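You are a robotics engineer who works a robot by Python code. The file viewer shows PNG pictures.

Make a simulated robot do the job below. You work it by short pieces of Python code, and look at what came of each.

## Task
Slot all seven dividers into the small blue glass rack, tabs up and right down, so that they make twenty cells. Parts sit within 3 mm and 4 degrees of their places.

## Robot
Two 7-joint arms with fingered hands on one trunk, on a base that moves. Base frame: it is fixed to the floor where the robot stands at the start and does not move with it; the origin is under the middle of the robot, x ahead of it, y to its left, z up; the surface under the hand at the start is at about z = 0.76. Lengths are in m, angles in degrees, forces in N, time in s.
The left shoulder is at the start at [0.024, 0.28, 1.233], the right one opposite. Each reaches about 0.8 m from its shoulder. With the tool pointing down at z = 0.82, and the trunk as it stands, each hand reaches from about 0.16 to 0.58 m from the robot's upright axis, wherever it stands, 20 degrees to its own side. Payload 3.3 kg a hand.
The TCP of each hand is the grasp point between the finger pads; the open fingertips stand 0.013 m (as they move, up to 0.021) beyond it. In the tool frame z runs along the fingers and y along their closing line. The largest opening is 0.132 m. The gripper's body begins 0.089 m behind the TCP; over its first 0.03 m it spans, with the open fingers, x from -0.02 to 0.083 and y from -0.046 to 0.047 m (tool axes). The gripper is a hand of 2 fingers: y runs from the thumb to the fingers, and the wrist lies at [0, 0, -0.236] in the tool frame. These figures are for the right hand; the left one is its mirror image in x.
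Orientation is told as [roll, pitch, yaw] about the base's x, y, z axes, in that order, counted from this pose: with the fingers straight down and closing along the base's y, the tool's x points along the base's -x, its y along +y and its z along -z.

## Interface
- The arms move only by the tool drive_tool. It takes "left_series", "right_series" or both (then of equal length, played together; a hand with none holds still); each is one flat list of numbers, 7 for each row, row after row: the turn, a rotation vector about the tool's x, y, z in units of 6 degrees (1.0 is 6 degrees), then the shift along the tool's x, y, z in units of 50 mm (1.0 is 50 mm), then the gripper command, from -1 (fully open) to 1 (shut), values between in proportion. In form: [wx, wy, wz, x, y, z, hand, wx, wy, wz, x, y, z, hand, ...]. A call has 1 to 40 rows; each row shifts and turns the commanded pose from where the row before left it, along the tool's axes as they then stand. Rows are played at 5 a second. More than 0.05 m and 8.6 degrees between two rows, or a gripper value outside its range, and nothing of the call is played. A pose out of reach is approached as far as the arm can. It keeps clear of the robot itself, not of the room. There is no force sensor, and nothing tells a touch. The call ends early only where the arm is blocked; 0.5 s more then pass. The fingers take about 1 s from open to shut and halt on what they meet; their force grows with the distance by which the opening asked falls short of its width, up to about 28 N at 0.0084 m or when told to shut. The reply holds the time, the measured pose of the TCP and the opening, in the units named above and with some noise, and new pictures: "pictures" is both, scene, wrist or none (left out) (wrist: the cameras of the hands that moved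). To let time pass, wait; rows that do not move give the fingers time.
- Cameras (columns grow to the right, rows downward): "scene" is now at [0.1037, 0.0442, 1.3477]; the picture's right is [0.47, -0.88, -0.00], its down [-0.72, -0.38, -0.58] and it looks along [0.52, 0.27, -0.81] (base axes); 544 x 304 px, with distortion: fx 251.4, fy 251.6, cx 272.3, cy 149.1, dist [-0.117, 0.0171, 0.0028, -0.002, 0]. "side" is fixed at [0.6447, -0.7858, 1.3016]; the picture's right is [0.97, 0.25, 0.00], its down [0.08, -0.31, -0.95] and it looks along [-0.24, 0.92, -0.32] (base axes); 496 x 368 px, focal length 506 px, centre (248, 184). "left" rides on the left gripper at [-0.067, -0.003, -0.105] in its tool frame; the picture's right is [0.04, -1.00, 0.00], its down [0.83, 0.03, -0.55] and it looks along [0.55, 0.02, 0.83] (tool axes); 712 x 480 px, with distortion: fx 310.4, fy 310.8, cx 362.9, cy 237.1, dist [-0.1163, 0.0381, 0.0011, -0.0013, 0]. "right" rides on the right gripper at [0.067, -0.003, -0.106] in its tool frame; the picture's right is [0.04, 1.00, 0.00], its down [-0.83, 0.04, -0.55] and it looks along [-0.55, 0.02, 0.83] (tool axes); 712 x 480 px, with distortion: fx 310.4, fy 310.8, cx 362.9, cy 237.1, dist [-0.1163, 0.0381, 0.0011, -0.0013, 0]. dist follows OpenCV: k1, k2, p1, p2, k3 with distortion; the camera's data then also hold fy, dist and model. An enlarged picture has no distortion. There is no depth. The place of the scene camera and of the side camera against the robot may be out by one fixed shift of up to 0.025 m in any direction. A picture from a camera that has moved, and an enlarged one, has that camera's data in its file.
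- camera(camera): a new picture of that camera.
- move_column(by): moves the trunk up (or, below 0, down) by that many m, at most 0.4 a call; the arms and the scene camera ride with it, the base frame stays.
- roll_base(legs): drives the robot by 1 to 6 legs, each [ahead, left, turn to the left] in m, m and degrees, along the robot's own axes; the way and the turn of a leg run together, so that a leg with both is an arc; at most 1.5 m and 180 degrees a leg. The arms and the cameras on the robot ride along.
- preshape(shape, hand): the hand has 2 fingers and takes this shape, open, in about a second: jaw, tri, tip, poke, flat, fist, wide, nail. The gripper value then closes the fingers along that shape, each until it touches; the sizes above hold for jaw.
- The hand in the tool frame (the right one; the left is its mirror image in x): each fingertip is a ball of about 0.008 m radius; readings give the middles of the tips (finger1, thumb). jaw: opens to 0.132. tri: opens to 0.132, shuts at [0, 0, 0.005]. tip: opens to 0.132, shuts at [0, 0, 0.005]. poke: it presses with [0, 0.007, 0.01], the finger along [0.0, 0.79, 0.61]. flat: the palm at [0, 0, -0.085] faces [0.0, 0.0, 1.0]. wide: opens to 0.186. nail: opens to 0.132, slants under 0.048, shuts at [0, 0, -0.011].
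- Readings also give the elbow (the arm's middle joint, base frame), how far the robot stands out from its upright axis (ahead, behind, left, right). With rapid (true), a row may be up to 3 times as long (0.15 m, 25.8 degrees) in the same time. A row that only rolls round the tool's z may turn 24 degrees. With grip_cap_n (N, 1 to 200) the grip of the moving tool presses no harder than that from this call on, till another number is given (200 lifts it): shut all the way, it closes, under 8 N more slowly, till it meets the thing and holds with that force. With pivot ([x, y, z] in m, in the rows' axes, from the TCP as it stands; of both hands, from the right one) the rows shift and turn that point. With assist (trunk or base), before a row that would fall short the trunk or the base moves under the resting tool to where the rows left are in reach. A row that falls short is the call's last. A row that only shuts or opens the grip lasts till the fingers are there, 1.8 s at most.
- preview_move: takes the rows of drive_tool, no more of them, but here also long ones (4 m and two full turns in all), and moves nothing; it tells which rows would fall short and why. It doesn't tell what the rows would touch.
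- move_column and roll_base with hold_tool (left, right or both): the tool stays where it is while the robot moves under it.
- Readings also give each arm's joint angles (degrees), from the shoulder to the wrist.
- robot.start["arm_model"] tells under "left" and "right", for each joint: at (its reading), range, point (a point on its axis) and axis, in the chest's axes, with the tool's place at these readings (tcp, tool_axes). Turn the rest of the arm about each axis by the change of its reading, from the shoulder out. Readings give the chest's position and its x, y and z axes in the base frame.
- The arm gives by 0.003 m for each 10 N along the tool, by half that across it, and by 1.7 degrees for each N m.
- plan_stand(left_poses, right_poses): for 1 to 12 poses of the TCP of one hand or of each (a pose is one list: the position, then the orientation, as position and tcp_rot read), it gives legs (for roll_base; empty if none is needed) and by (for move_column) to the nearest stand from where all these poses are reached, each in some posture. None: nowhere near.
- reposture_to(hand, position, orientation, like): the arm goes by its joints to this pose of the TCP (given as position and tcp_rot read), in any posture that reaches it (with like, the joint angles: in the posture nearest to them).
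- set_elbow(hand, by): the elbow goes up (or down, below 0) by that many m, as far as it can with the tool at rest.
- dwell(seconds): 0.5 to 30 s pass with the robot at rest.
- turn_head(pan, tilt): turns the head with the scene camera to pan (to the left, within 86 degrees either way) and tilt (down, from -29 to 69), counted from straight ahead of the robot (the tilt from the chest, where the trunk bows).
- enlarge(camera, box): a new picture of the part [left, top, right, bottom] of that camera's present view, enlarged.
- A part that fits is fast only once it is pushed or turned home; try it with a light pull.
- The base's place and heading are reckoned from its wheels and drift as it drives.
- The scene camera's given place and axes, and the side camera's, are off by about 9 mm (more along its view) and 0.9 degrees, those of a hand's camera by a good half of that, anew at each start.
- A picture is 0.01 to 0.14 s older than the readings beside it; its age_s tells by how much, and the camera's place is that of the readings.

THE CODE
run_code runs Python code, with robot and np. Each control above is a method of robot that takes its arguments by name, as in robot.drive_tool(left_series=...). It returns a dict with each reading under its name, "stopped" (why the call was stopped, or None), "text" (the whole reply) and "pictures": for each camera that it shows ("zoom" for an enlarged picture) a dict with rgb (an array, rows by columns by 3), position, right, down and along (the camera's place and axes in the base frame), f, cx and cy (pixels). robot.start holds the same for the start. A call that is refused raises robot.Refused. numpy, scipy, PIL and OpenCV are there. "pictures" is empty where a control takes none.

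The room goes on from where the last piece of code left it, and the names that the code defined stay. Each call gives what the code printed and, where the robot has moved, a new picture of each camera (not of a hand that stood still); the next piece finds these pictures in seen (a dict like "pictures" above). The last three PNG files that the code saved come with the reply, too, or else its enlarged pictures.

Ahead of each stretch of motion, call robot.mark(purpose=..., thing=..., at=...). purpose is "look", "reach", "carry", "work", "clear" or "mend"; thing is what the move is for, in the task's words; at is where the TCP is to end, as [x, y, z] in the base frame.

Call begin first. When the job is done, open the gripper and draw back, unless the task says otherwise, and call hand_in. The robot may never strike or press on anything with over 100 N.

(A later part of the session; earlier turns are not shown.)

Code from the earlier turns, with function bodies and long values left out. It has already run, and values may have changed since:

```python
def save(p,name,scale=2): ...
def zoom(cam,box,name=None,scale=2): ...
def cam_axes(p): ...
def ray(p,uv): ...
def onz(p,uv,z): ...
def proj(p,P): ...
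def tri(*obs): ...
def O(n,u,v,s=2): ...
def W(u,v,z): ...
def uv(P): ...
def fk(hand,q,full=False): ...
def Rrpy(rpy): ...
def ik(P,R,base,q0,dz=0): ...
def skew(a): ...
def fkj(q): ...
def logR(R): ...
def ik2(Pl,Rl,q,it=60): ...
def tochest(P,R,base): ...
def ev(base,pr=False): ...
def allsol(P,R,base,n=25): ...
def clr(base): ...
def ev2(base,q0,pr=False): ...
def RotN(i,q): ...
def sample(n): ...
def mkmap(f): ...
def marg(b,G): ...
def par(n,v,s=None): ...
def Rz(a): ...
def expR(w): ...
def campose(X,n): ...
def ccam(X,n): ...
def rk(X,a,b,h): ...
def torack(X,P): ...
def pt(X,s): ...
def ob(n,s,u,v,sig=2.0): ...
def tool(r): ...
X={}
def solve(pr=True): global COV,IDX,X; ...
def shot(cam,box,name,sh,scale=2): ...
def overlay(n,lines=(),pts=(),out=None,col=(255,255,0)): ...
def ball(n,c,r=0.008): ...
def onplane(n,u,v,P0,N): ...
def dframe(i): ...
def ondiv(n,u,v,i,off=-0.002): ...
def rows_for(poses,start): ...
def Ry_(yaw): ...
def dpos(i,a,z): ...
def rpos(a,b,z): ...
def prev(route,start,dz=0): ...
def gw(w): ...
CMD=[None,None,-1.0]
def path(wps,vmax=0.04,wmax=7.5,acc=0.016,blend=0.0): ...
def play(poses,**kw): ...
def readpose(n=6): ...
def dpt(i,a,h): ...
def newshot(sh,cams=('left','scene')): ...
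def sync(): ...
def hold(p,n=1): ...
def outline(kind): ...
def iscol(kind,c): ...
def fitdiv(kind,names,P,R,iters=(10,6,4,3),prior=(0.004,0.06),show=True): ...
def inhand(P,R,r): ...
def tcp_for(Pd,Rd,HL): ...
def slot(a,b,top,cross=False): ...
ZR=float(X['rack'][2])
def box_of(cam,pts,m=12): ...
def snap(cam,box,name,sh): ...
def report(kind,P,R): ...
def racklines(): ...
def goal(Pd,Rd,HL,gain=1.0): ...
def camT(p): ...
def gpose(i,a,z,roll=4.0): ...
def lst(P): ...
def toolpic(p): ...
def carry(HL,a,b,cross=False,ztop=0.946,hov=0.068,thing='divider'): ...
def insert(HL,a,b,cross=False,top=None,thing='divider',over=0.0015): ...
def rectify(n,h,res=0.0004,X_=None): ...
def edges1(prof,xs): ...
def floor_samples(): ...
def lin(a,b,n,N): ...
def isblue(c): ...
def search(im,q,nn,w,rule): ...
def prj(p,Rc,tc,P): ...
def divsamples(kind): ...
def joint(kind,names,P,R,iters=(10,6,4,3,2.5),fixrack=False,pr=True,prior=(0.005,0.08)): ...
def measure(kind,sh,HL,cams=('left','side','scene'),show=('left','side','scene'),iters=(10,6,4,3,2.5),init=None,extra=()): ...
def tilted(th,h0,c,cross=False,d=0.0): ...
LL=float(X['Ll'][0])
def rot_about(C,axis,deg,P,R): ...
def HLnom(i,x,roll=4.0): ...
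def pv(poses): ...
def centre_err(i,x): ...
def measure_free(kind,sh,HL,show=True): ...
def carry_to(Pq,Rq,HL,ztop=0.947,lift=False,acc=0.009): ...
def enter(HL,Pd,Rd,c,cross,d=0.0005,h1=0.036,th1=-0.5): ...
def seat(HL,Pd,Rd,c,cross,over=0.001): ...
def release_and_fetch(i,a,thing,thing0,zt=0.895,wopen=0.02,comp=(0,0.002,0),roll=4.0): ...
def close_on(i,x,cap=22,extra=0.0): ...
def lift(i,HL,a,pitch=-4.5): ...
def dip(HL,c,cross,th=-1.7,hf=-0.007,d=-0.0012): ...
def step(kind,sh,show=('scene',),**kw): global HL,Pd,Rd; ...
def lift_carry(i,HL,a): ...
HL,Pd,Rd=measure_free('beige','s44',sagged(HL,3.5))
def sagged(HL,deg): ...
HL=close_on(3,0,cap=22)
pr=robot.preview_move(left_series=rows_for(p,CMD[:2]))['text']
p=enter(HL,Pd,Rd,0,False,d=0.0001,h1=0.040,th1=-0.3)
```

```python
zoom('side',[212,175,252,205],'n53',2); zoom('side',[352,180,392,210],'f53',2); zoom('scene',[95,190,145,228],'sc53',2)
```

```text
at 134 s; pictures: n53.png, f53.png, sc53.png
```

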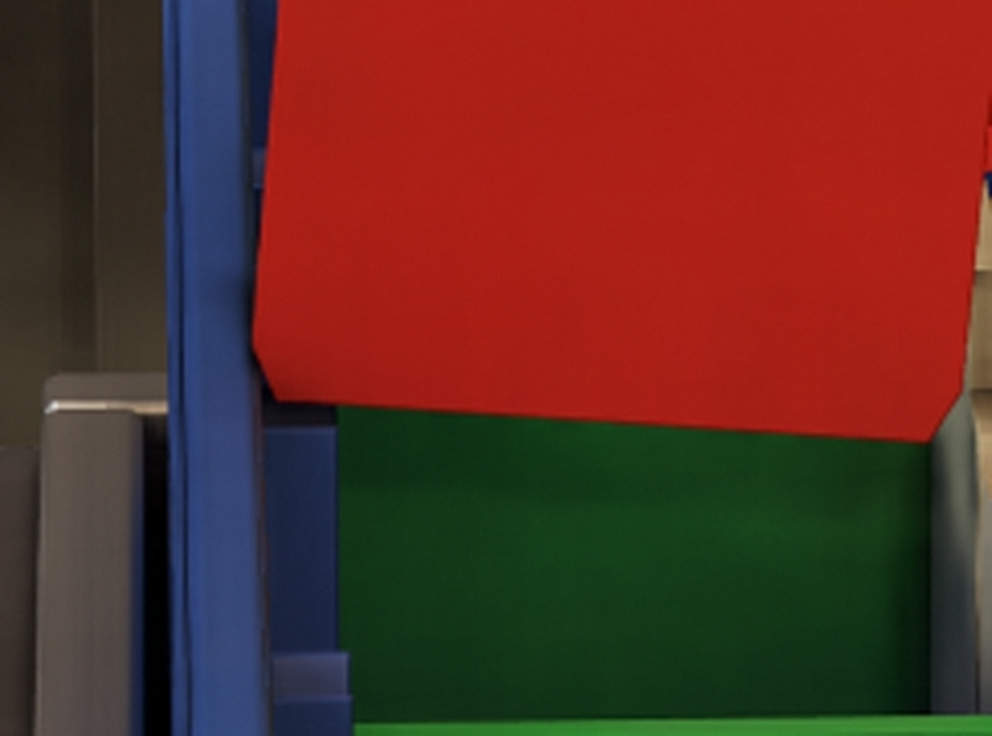

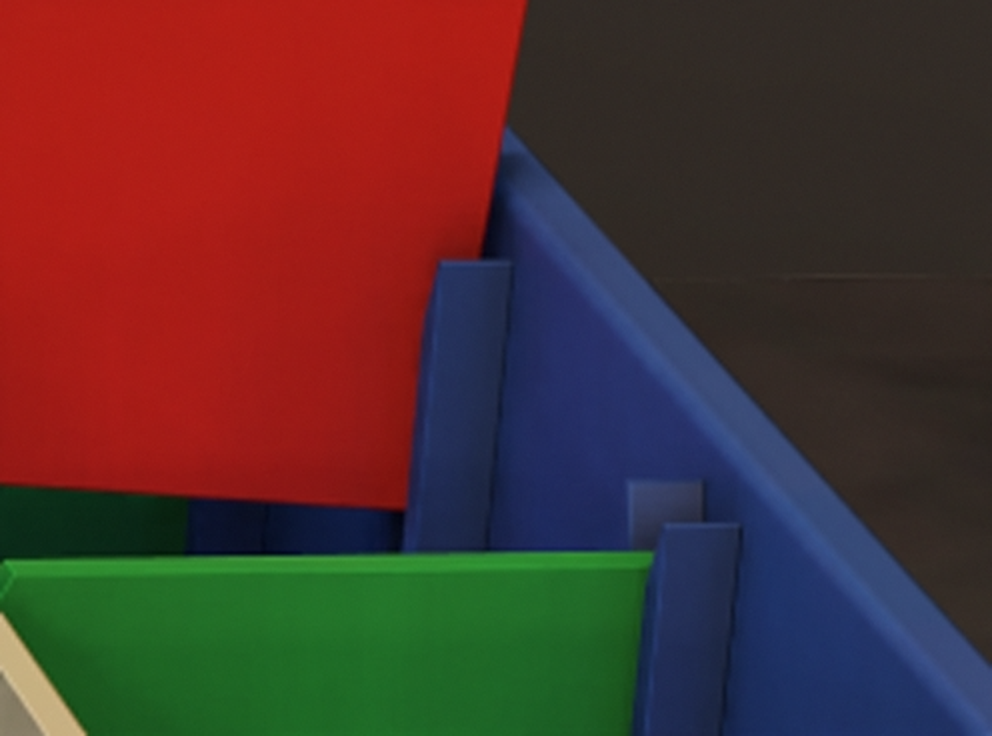

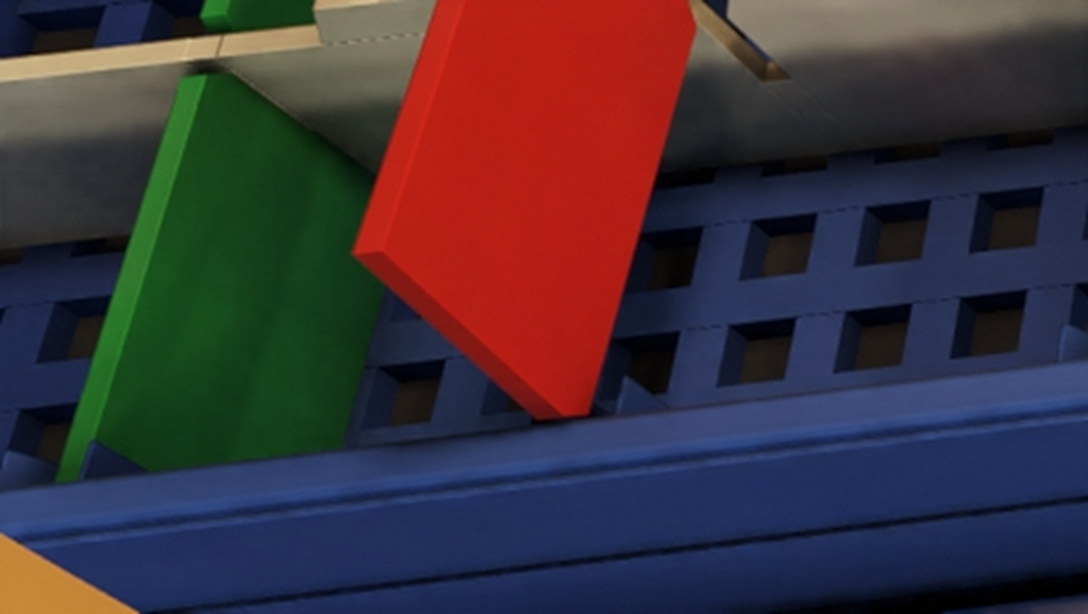

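```python
def about_far(th,zf,d):
    t=np.radians(th);h0=zf+0.06*np.cos(t)-LL/2*np.sin(t)
    return tilted(th,h0,0,False,d=d)
p=[(*goal(*about_far(th,zf,d),HL),1.0) for th,zf,d in [(-4.6,-0.0335,0.0006),(-4.4,-0.0325,0.001),(-3.8,-0.032,0.001),(-3.0,-0.032,0.001)]]
robot.mark(purpose='mend',thing='red divider',at=lst(p[-1][0]))
print(CMD[0],[np.round(q[0],4).tolist() for q in p])
play(hold(p))
step('red','s54',show=('left','side','side2'))
```

```text
[0.4676 0.4453 0.9091] [[0.4692, 0.447, 0.9101], [0.4694, 0.4471, 0.9104], [0.4688, 0.4469, 0.9089], [0.4681, 0.4467, 0.9063]]
t 134.8 rows 5 stopped None pos [0.4689 0.4461 0.9064] err mm [ 0.8 -0.6  0.1] rot [0.6, -1.7, 17.7] rot err [-0.01 -0.39  0.16] w 0.0089 [[-0.0005, 0.0066, 0.0019], [0.0007, -0.009, 0.0029]] q [103.2, 87.9, -127.1, 97.8, -65.1, -4.4, -134.6]
s54left floor 171 -0.07/0.24; s54left div 322 -0.13/0.25; s54side nearout 39 0.17/0.22; s54side leftout 17 0.07/0.07; s54side div 272 -0.02/0.31; s54side2 farout 33 0.18/0.18; s54side2 leftout 16 0.15/0.15; s54side2 farv 15 -0.03/0.07; s54side2 div 165 0.11/0.24; s54scene floor 115 -0.01/0.16; s54scene div 254 -0.09/0.19
rack [ 0.4676  0.4447  0.8636 17.3871] shift from start (a,b mm, deg) [ 0.67 -0.4 ] 0.267 [('n_left_s54', array([-0.3,  0.6, -0. , -0.8, -0.5,  0. ])), ('n_scene_s54', array([ 0.2, -0. ,  0.2,  0.1,  0.9, -0.1]))]
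in hand: pos mm [-0.8 -1.4  5.8] roll,pitch,yaw dev [-0.7   7.49 -0.22]
   near top [-189.8   -0.7   56.6]   near bot [-195.8   -0.9   -3.1]   far top [195.1   0.1  17.5]   far bot [189.1  -0.  -42.1]
tilt -5.795431250704169
at 135 s; pictures: scene, left, side, s54left_ov.png, s54side_ov.png, s54side2_ov.png
```

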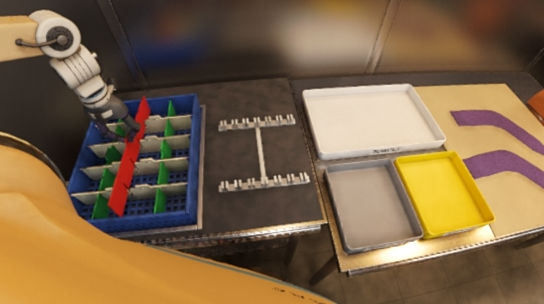

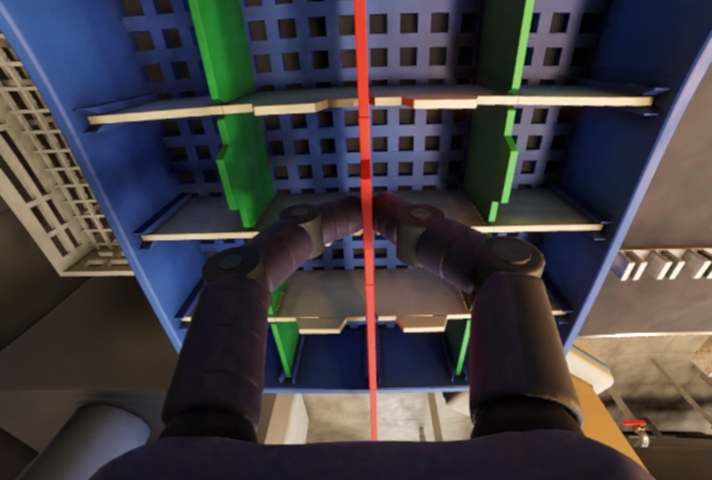

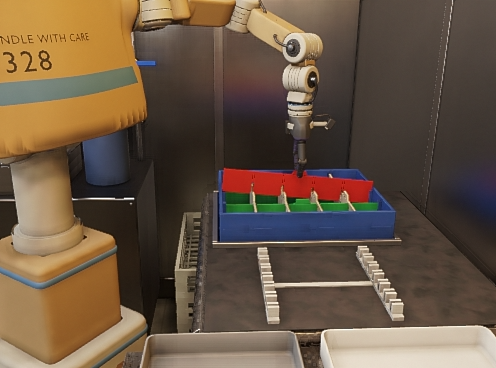

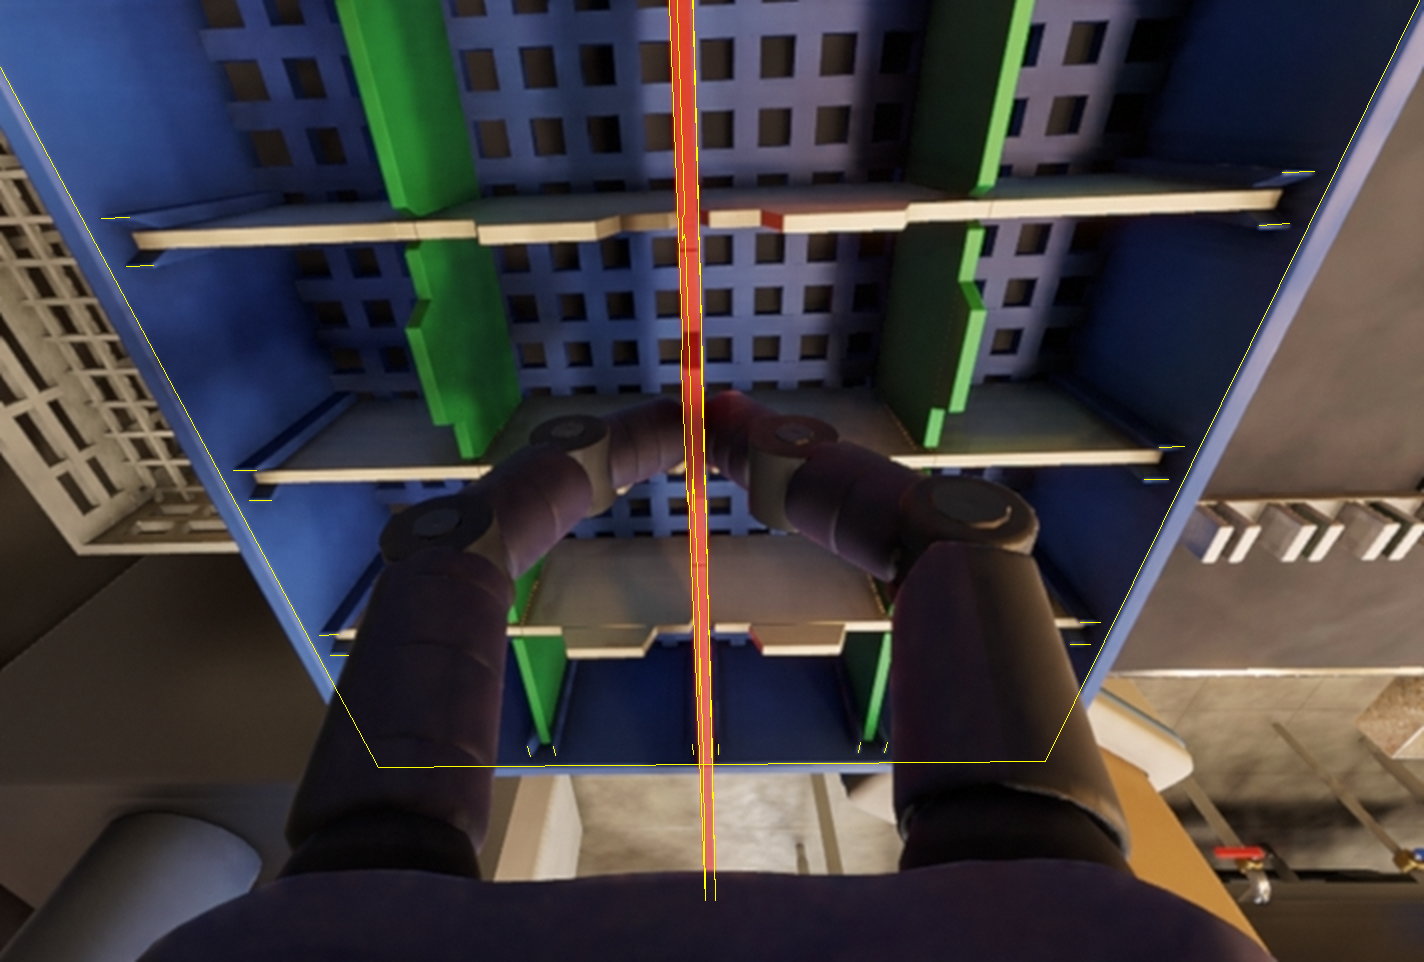

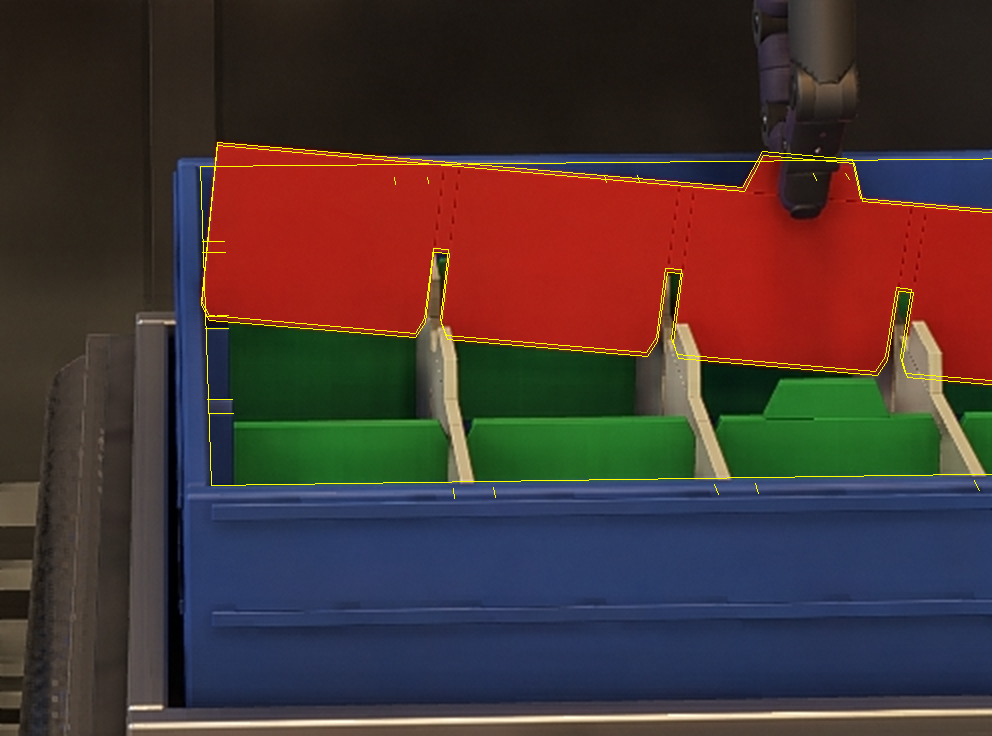

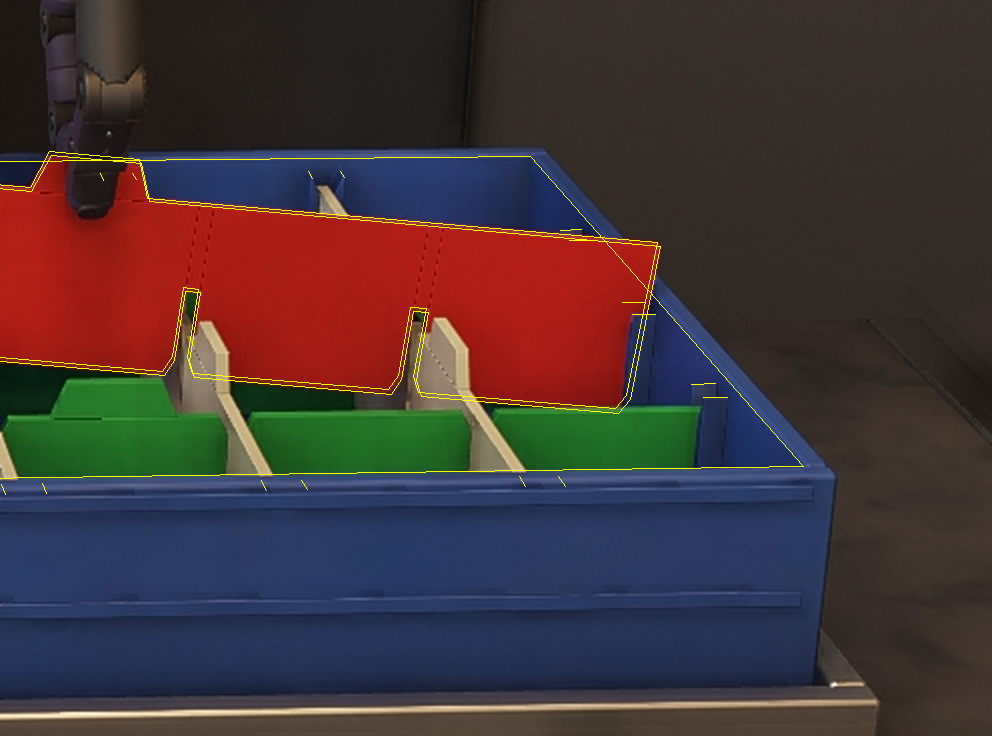

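```python
def about_near(th,zn,d):
    t=np.radians(th);h0=zn+0.06*np.cos(t)+LL/2*np.sin(t)
    return tilted(th,h0,0,False,d=d)
p=[(*goal(*about_near(th,zn,d),HL),1.0) for th,zn,d in [(-5.2,-0.0028,-0.0004),(-4.0,-0.0026,0.0004),(-2.8,-0.0028,0.0011),(-2.2,-0.003,0.0015)]]
print(CMD[0],[np.round(q[0],4).tolist() for q in p])
pr=robot.preview_move(left_series=rows_for(p,CMD[:2]))['text'];print(pr[:100])
robot.mark(purpose='mend',thing='red divider',at=lst(p[-1][0]))
play(hold(p))
step('red','s55',show=('left','side','side2'))
```

```text
[0.4681 0.4467 0.9063] [[0.4684, 0.4471, 0.9086], [0.4686, 0.4472, 0.9129], [0.4684, 0.4471, 0.9168], [0.4684, 0.4471, 0.9186]]
every row is in reach
left fingertips at the last pose, as now bent (base frame): [[0.465, 0.453, 0.
t 135.9 rows 5 stopped None pos [0.4663 0.447  0.9191] err mm [-2.1 -0.1  0.5] rot [1.0, -5.1, 17.5] rot err [ 0.22 -0.11  0.12] w 0.0089 [[-0.0005, 0.0066, 0.0019], [0.0007, -0.009, 0.0029]] q [104.8, 92.0, -124.8, 103.2, -67.4, -9.5, -133.9]
s55left floor 202 -0.01/0.14; s55left div 341 -0.16/0.26; s55side nearout 39 0.06/0.13; s55side leftout 5 0.14/0.14; s55side div 300 -0.06/0.36; s55side2 farout 22 0.30/0.30; s55side2 leftout 15 0.26/0.26; s55side2 farv 15 -0.06/0.09; s55side2 div 195 0.10/0.24; s55scene floor 120 -0.07/0.28; s55scene div 267 -0.11/0.21
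rack [ 0.4675  0.4444  0.8636 17.3983] shift from start (a,b mm, deg) [ 0.57 -0.68] 0.278 [('n_left_s55', array([-0.2,  0. , -0.1,  0. , -0.4,  0.3])), ('n_scene_s55', array([ 0.2,  0.1,  0.3, -0. ,  1. , -0.5]))]
in hand: pos mm [-1.2 -2.   7.3] roll,pitch,yaw dev [-0.87  5.4  -0.4 ]
   near top [-192.     1.9   49.4]   near bot [-192.3    2.   -10.6]   far top [194.8   0.2  47.3]   far bot [194.5   0.4 -12.7]
tilt -0.3041304796468309
at 136 s; pictures: scene, left, side, s55left_ov.png, s55side_ov.png, s55side2_ov.png
```

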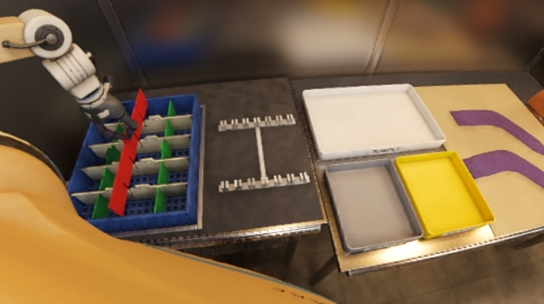

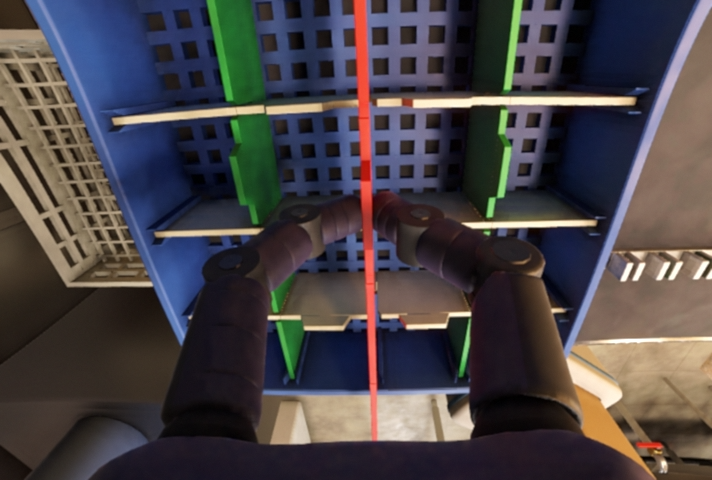

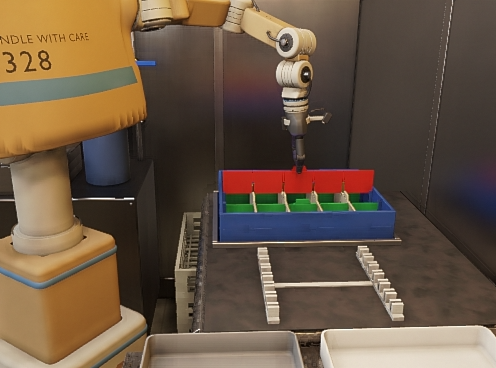

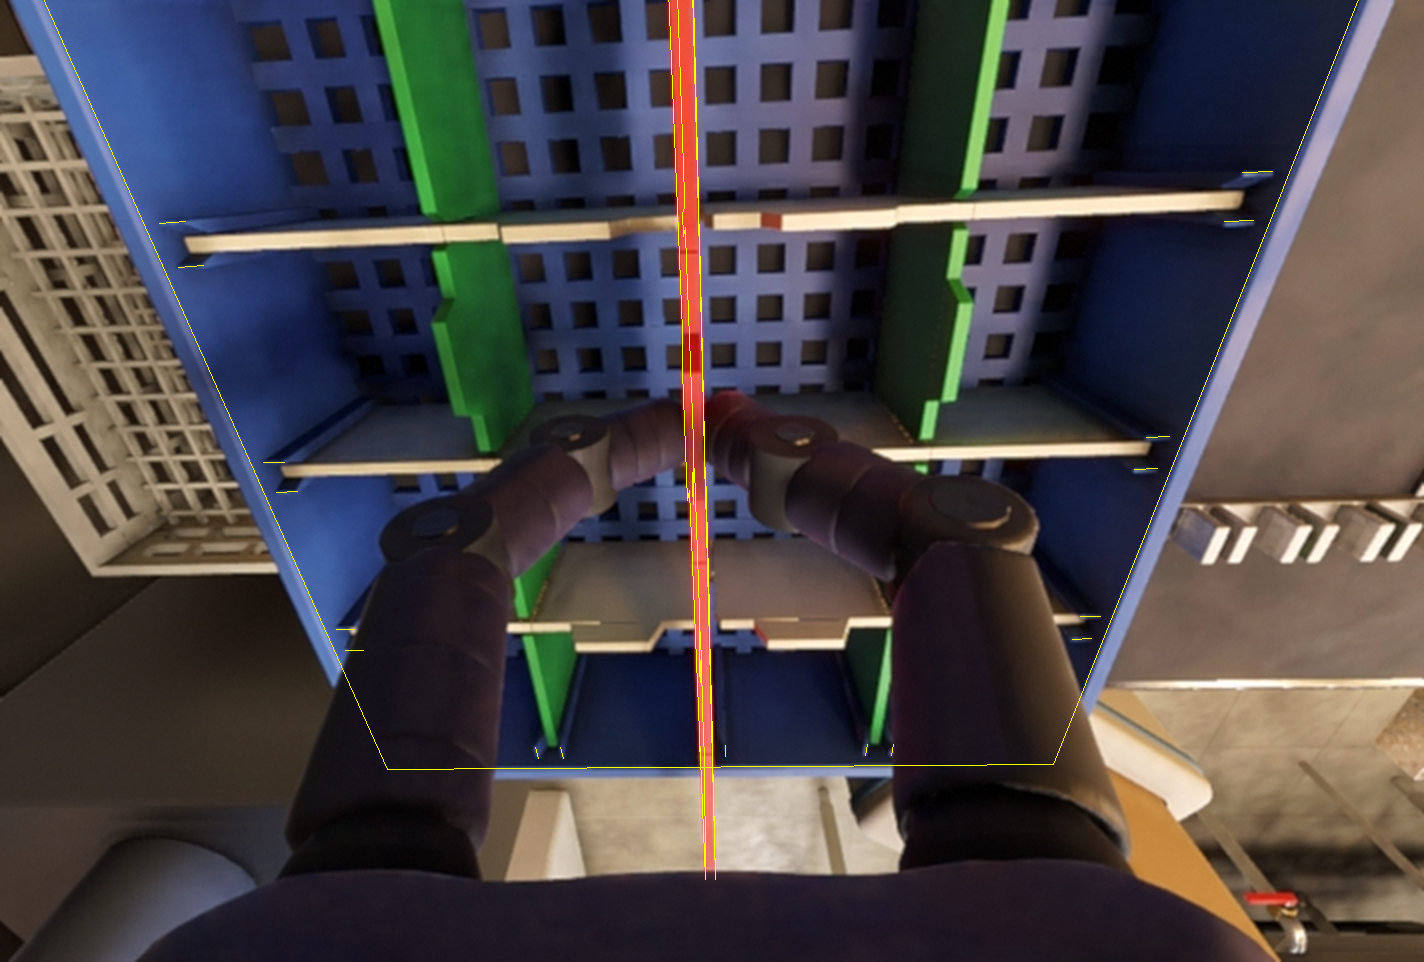

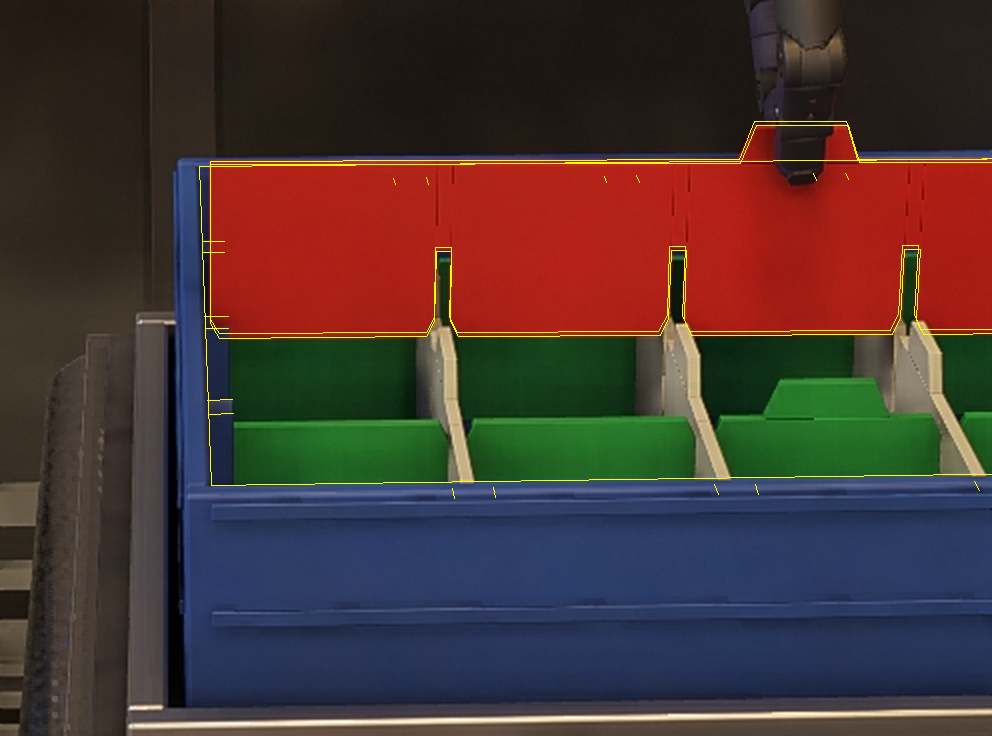

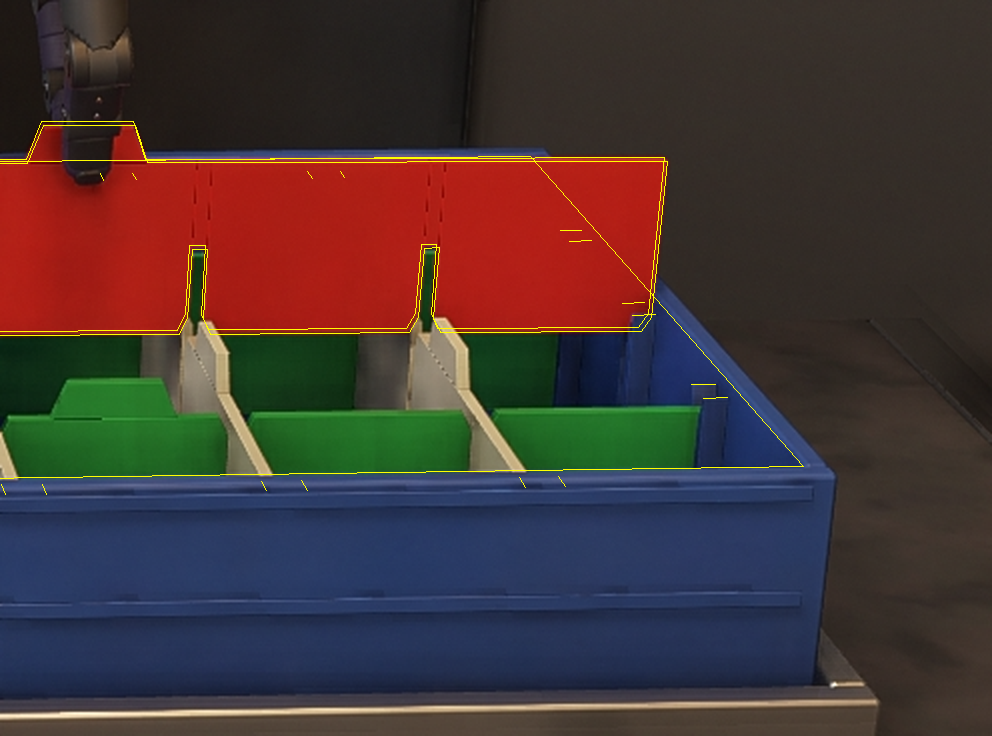

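```python
h0=Pd[2]-ZR;h1=0.025
p=[(*goal(*tilted(-0.3+0.2*f,h0+(h1-h0)*f,0,False,d=-0.0009),HL),1.0) for f in (0.03,0.18,0.42,0.68,0.9,1)]
print(CMD[0],[np.round(q[0],4).tolist() for q in p])
robot.mark(purpose='work',thing='red divider',at=lst(p[-1][0]))
play(hold(p))
step('red','s56',show=('left','side','side2'))
```

```text
[0.4684 0.4471 0.9186] [[0.4667, 0.4455, 0.9179], [0.4666, 0.4455, 0.9144], [0.4666, 0.4454, 0.9088], [0.4665, 0.4454, 0.9027], [0.4665, 0.4454, 0.8975], [0.4665, 0.4454, 0.8952]]
t 137.6 rows 7 stopped None pos [0.4658 0.4445 0.8958] err mm [-0.7 -0.9  0.6] rot [0.5, -5.3, 17.8] rot err [-0.12 -0.22  0.13] w 0.0088 [[-0.0005, 0.0066, 0.0019], [0.0007, -0.009, 0.0029]] q [100.9, 90.2, -127.6, 102.1, -60.1, -9.8, -133.5]
s56left floor 189 -0.07/0.20; s56left div 266 -0.25/0.30; s56side nearout 40 0.23/0.33; s56side leftout 27 -0.08/0.12; s56side div 223 0.33/0.41; s56side2 farout 28 0.15/0.15; s56side2 leftout 17 -0.06/0.14; s56side2 farv 15 0.19/0.19; s56side2 div 161 0.37/0.40; s56scene floor 112 0.01/0.32; s56scene div 240 0.18/0.34
rack [ 0.4677  0.4452  0.8636 17.4021] shift from start (a,b mm, deg) [0.95 0.13] 0.282 [('n_left_s56', array([ 0.3,  0.2,  0.6, -0.5, -0.2, -0.2])), ('n_scene_s56', array([ 0.1, -0. ,  0.1,  0.2,  0.9, -0.3]))]
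in hand: pos mm [-0.4 -1.6  6. ] roll,pitch,yaw dev [-0.59  3.1  -0.55]
   near top [-194.4   -1.2   18.8]   near bot [-192.1   -1.3  -41.1]   far top [192.2  -2.2  33.7]   far bot [194.5  -2.2 -26.3]
tilt 2.2009071250931145
at 138 s; pictures: scene, left, side, s56left_ov.png, s56side_ov.png, s56side2_ov.png
```

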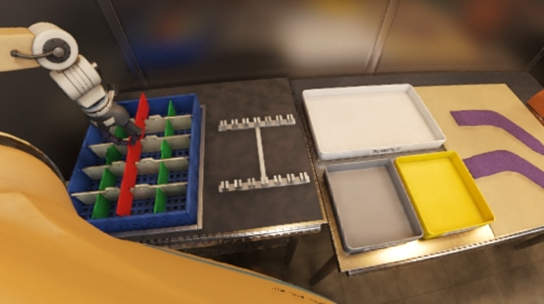

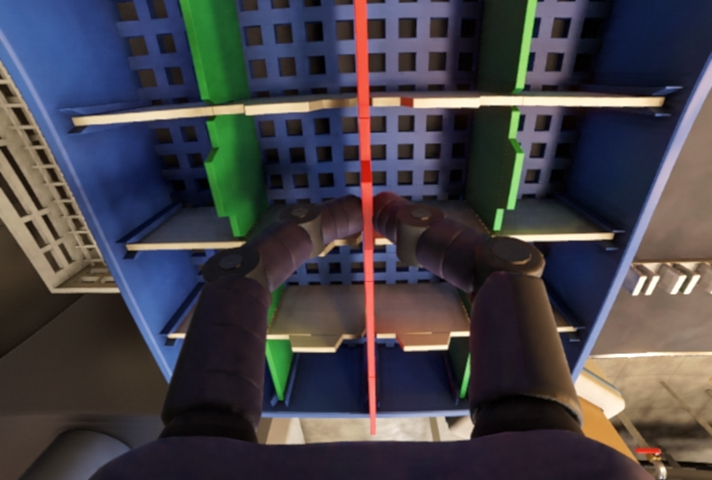

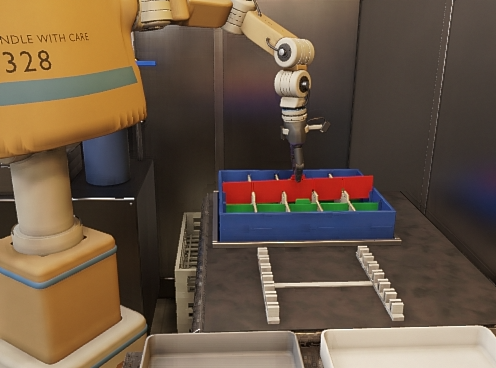

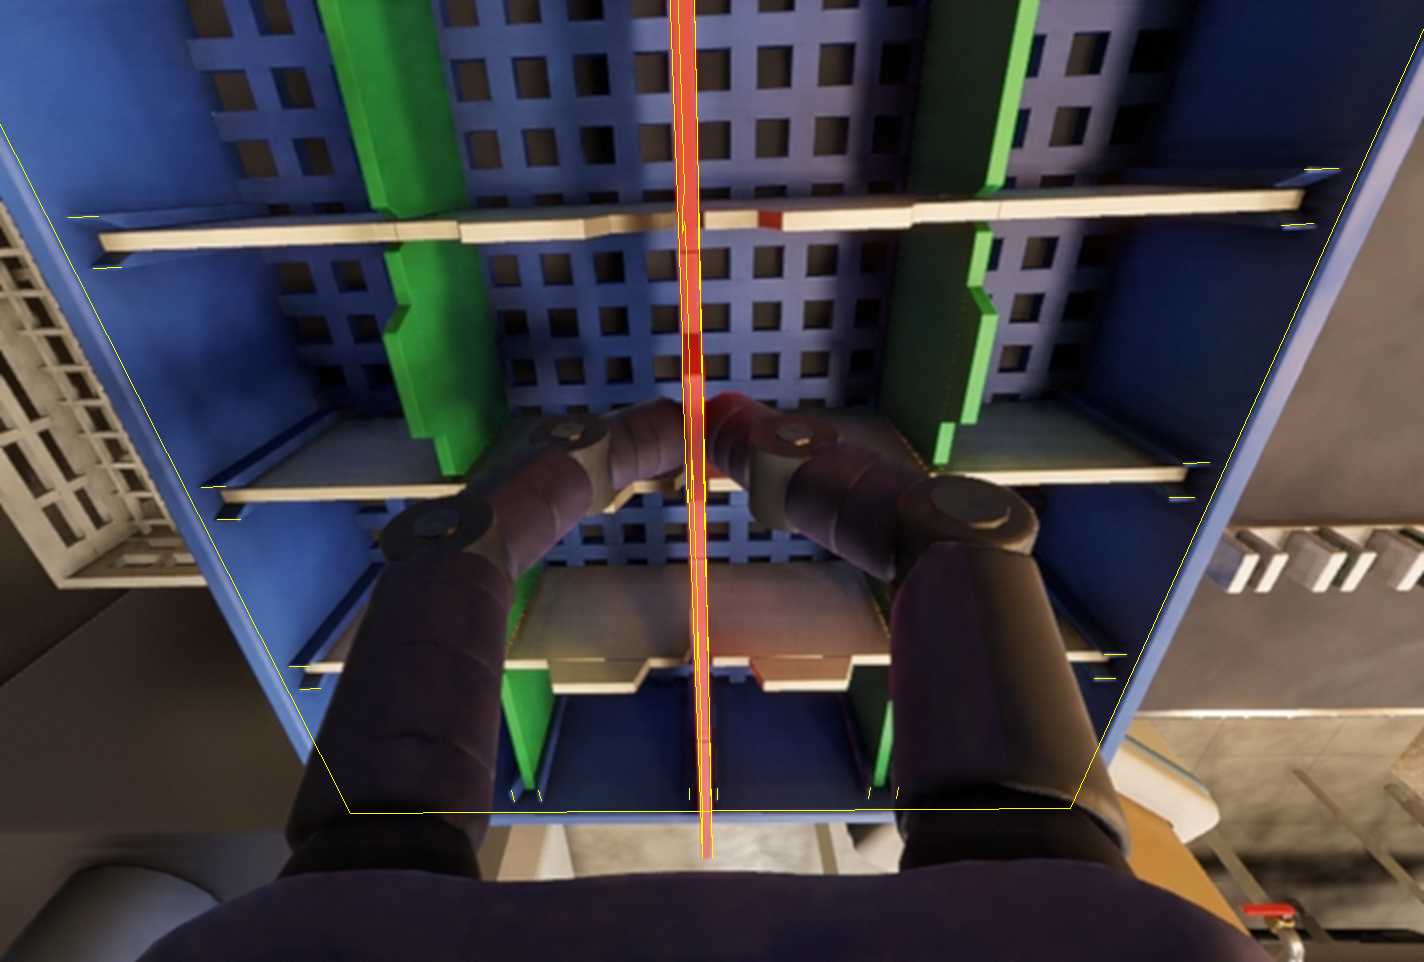

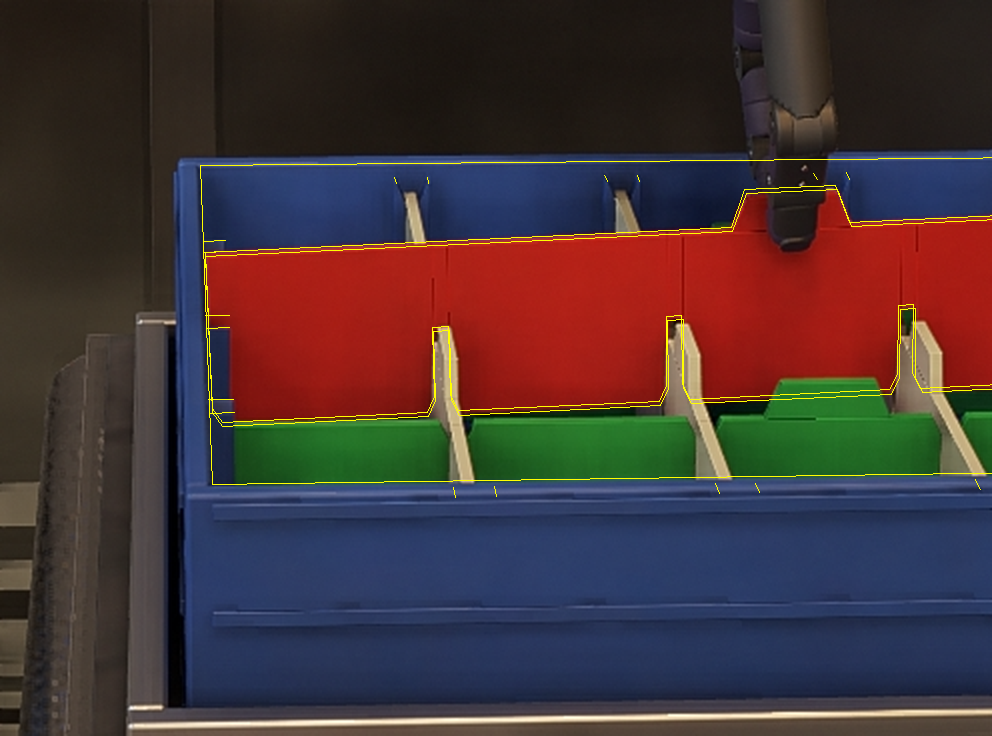

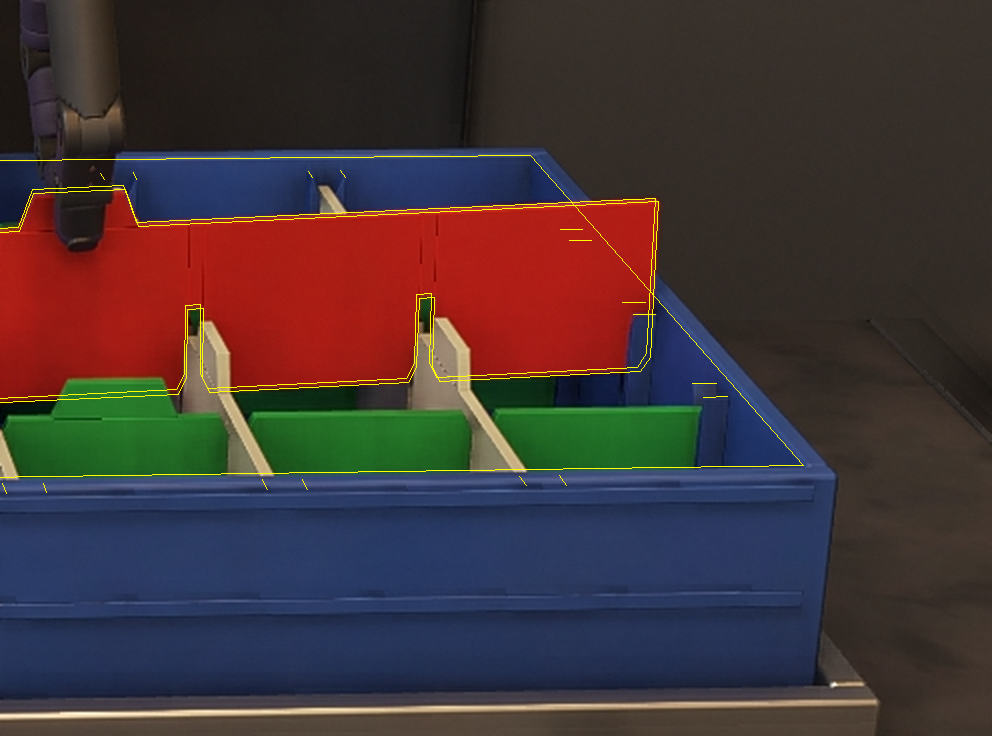

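```python
p=[(*goal(*tilted(th,h,0,False,d=d),HL),1.0) for th,h,d in [(1.6,0.0245,-0.0005),(0.6,0.021,-0.0005),(-0.2,0.0165,-0.0004),(-0.4,0.011,-0.0003),(-0.4,0.007,-0.0003)]]
p=[(P-0.0004*Rz(np.radians(X['rack'][3]))[:,1],R,g) for P,R,g in p]
print(CMD[0],[np.round(q[0],4).tolist() for q in p])
robot.mark(purpose='work',thing='red divider',at=lst(p[-1][0]))
play(hold(p),grip_cap_n=14)
step('red','s57',show=('left','side','side2'))
```

```text
[0.4665 0.4454 0.8952] [[0.466, 0.4466, 0.8934], [0.4666, 0.4468, 0.8899], [0.467, 0.4469, 0.8854], [0.4672, 0.447, 0.8799], [0.4671, 0.447, 0.8759]]
t 139.0 rows 6 stopped None pos [0.4654 0.446  0.8768] err mm [-1.7 -1.   0.9] rot [0.8, -2.9, 17.9] rot err [ 0.16 -0.34  0.11] w 0.0078 [[0.0001, 0.0064, 0.0025], [0.0007, -0.009, 0.0029]] q [97.7, 86.4, -129.2, 97.4, -56.8, -6.1, -133.9]
s57left floor 159 -0.09/0.20; s57left div 199 -0.12/0.24; s57side nearout 40 0.15/0.21; s57side leftout 27 0.10/0.10; s57side div 118 -0.04/0.21; s57side2 farout 39 0.22/0.22; s57side2 leftout 17 0.12/0.14; s57side2 farv 15 -0.01/0.12; s57side2 div 90 -0.05/0.27; s57scene floor 103 0.01/0.21; s57scene div 185 0.06/0.19
rack [ 0.4678  0.4448  0.8636 17.386 ] shift from start (a,b mm, deg) [ 0.91 -0.35] 0.266 [('n_left_s57', array([-0.4,  0.2, -0.2, -0.2, -0.9,  0.3])), ('n_scene_s57', array([ 0.2, -0. ,  0.2,  0.5,  1.1, -0.5]))]
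in hand: pos mm [-1.4 -2.3  6.7] roll,pitch,yaw dev [-0.82  2.56 -0.53]
   near top [-193.6   -0.3    5.5]   near bot [-193.3   -0.3  -54.5]   far top [193.3  -0.3   7.7]   far bot [193.6  -0.3 -52.3]
tilt 0.33248664966724484
at 139 s; pictures: scene, left, side, s57left_ov.png, s57side_ov.png, s57side2_ov.png
```

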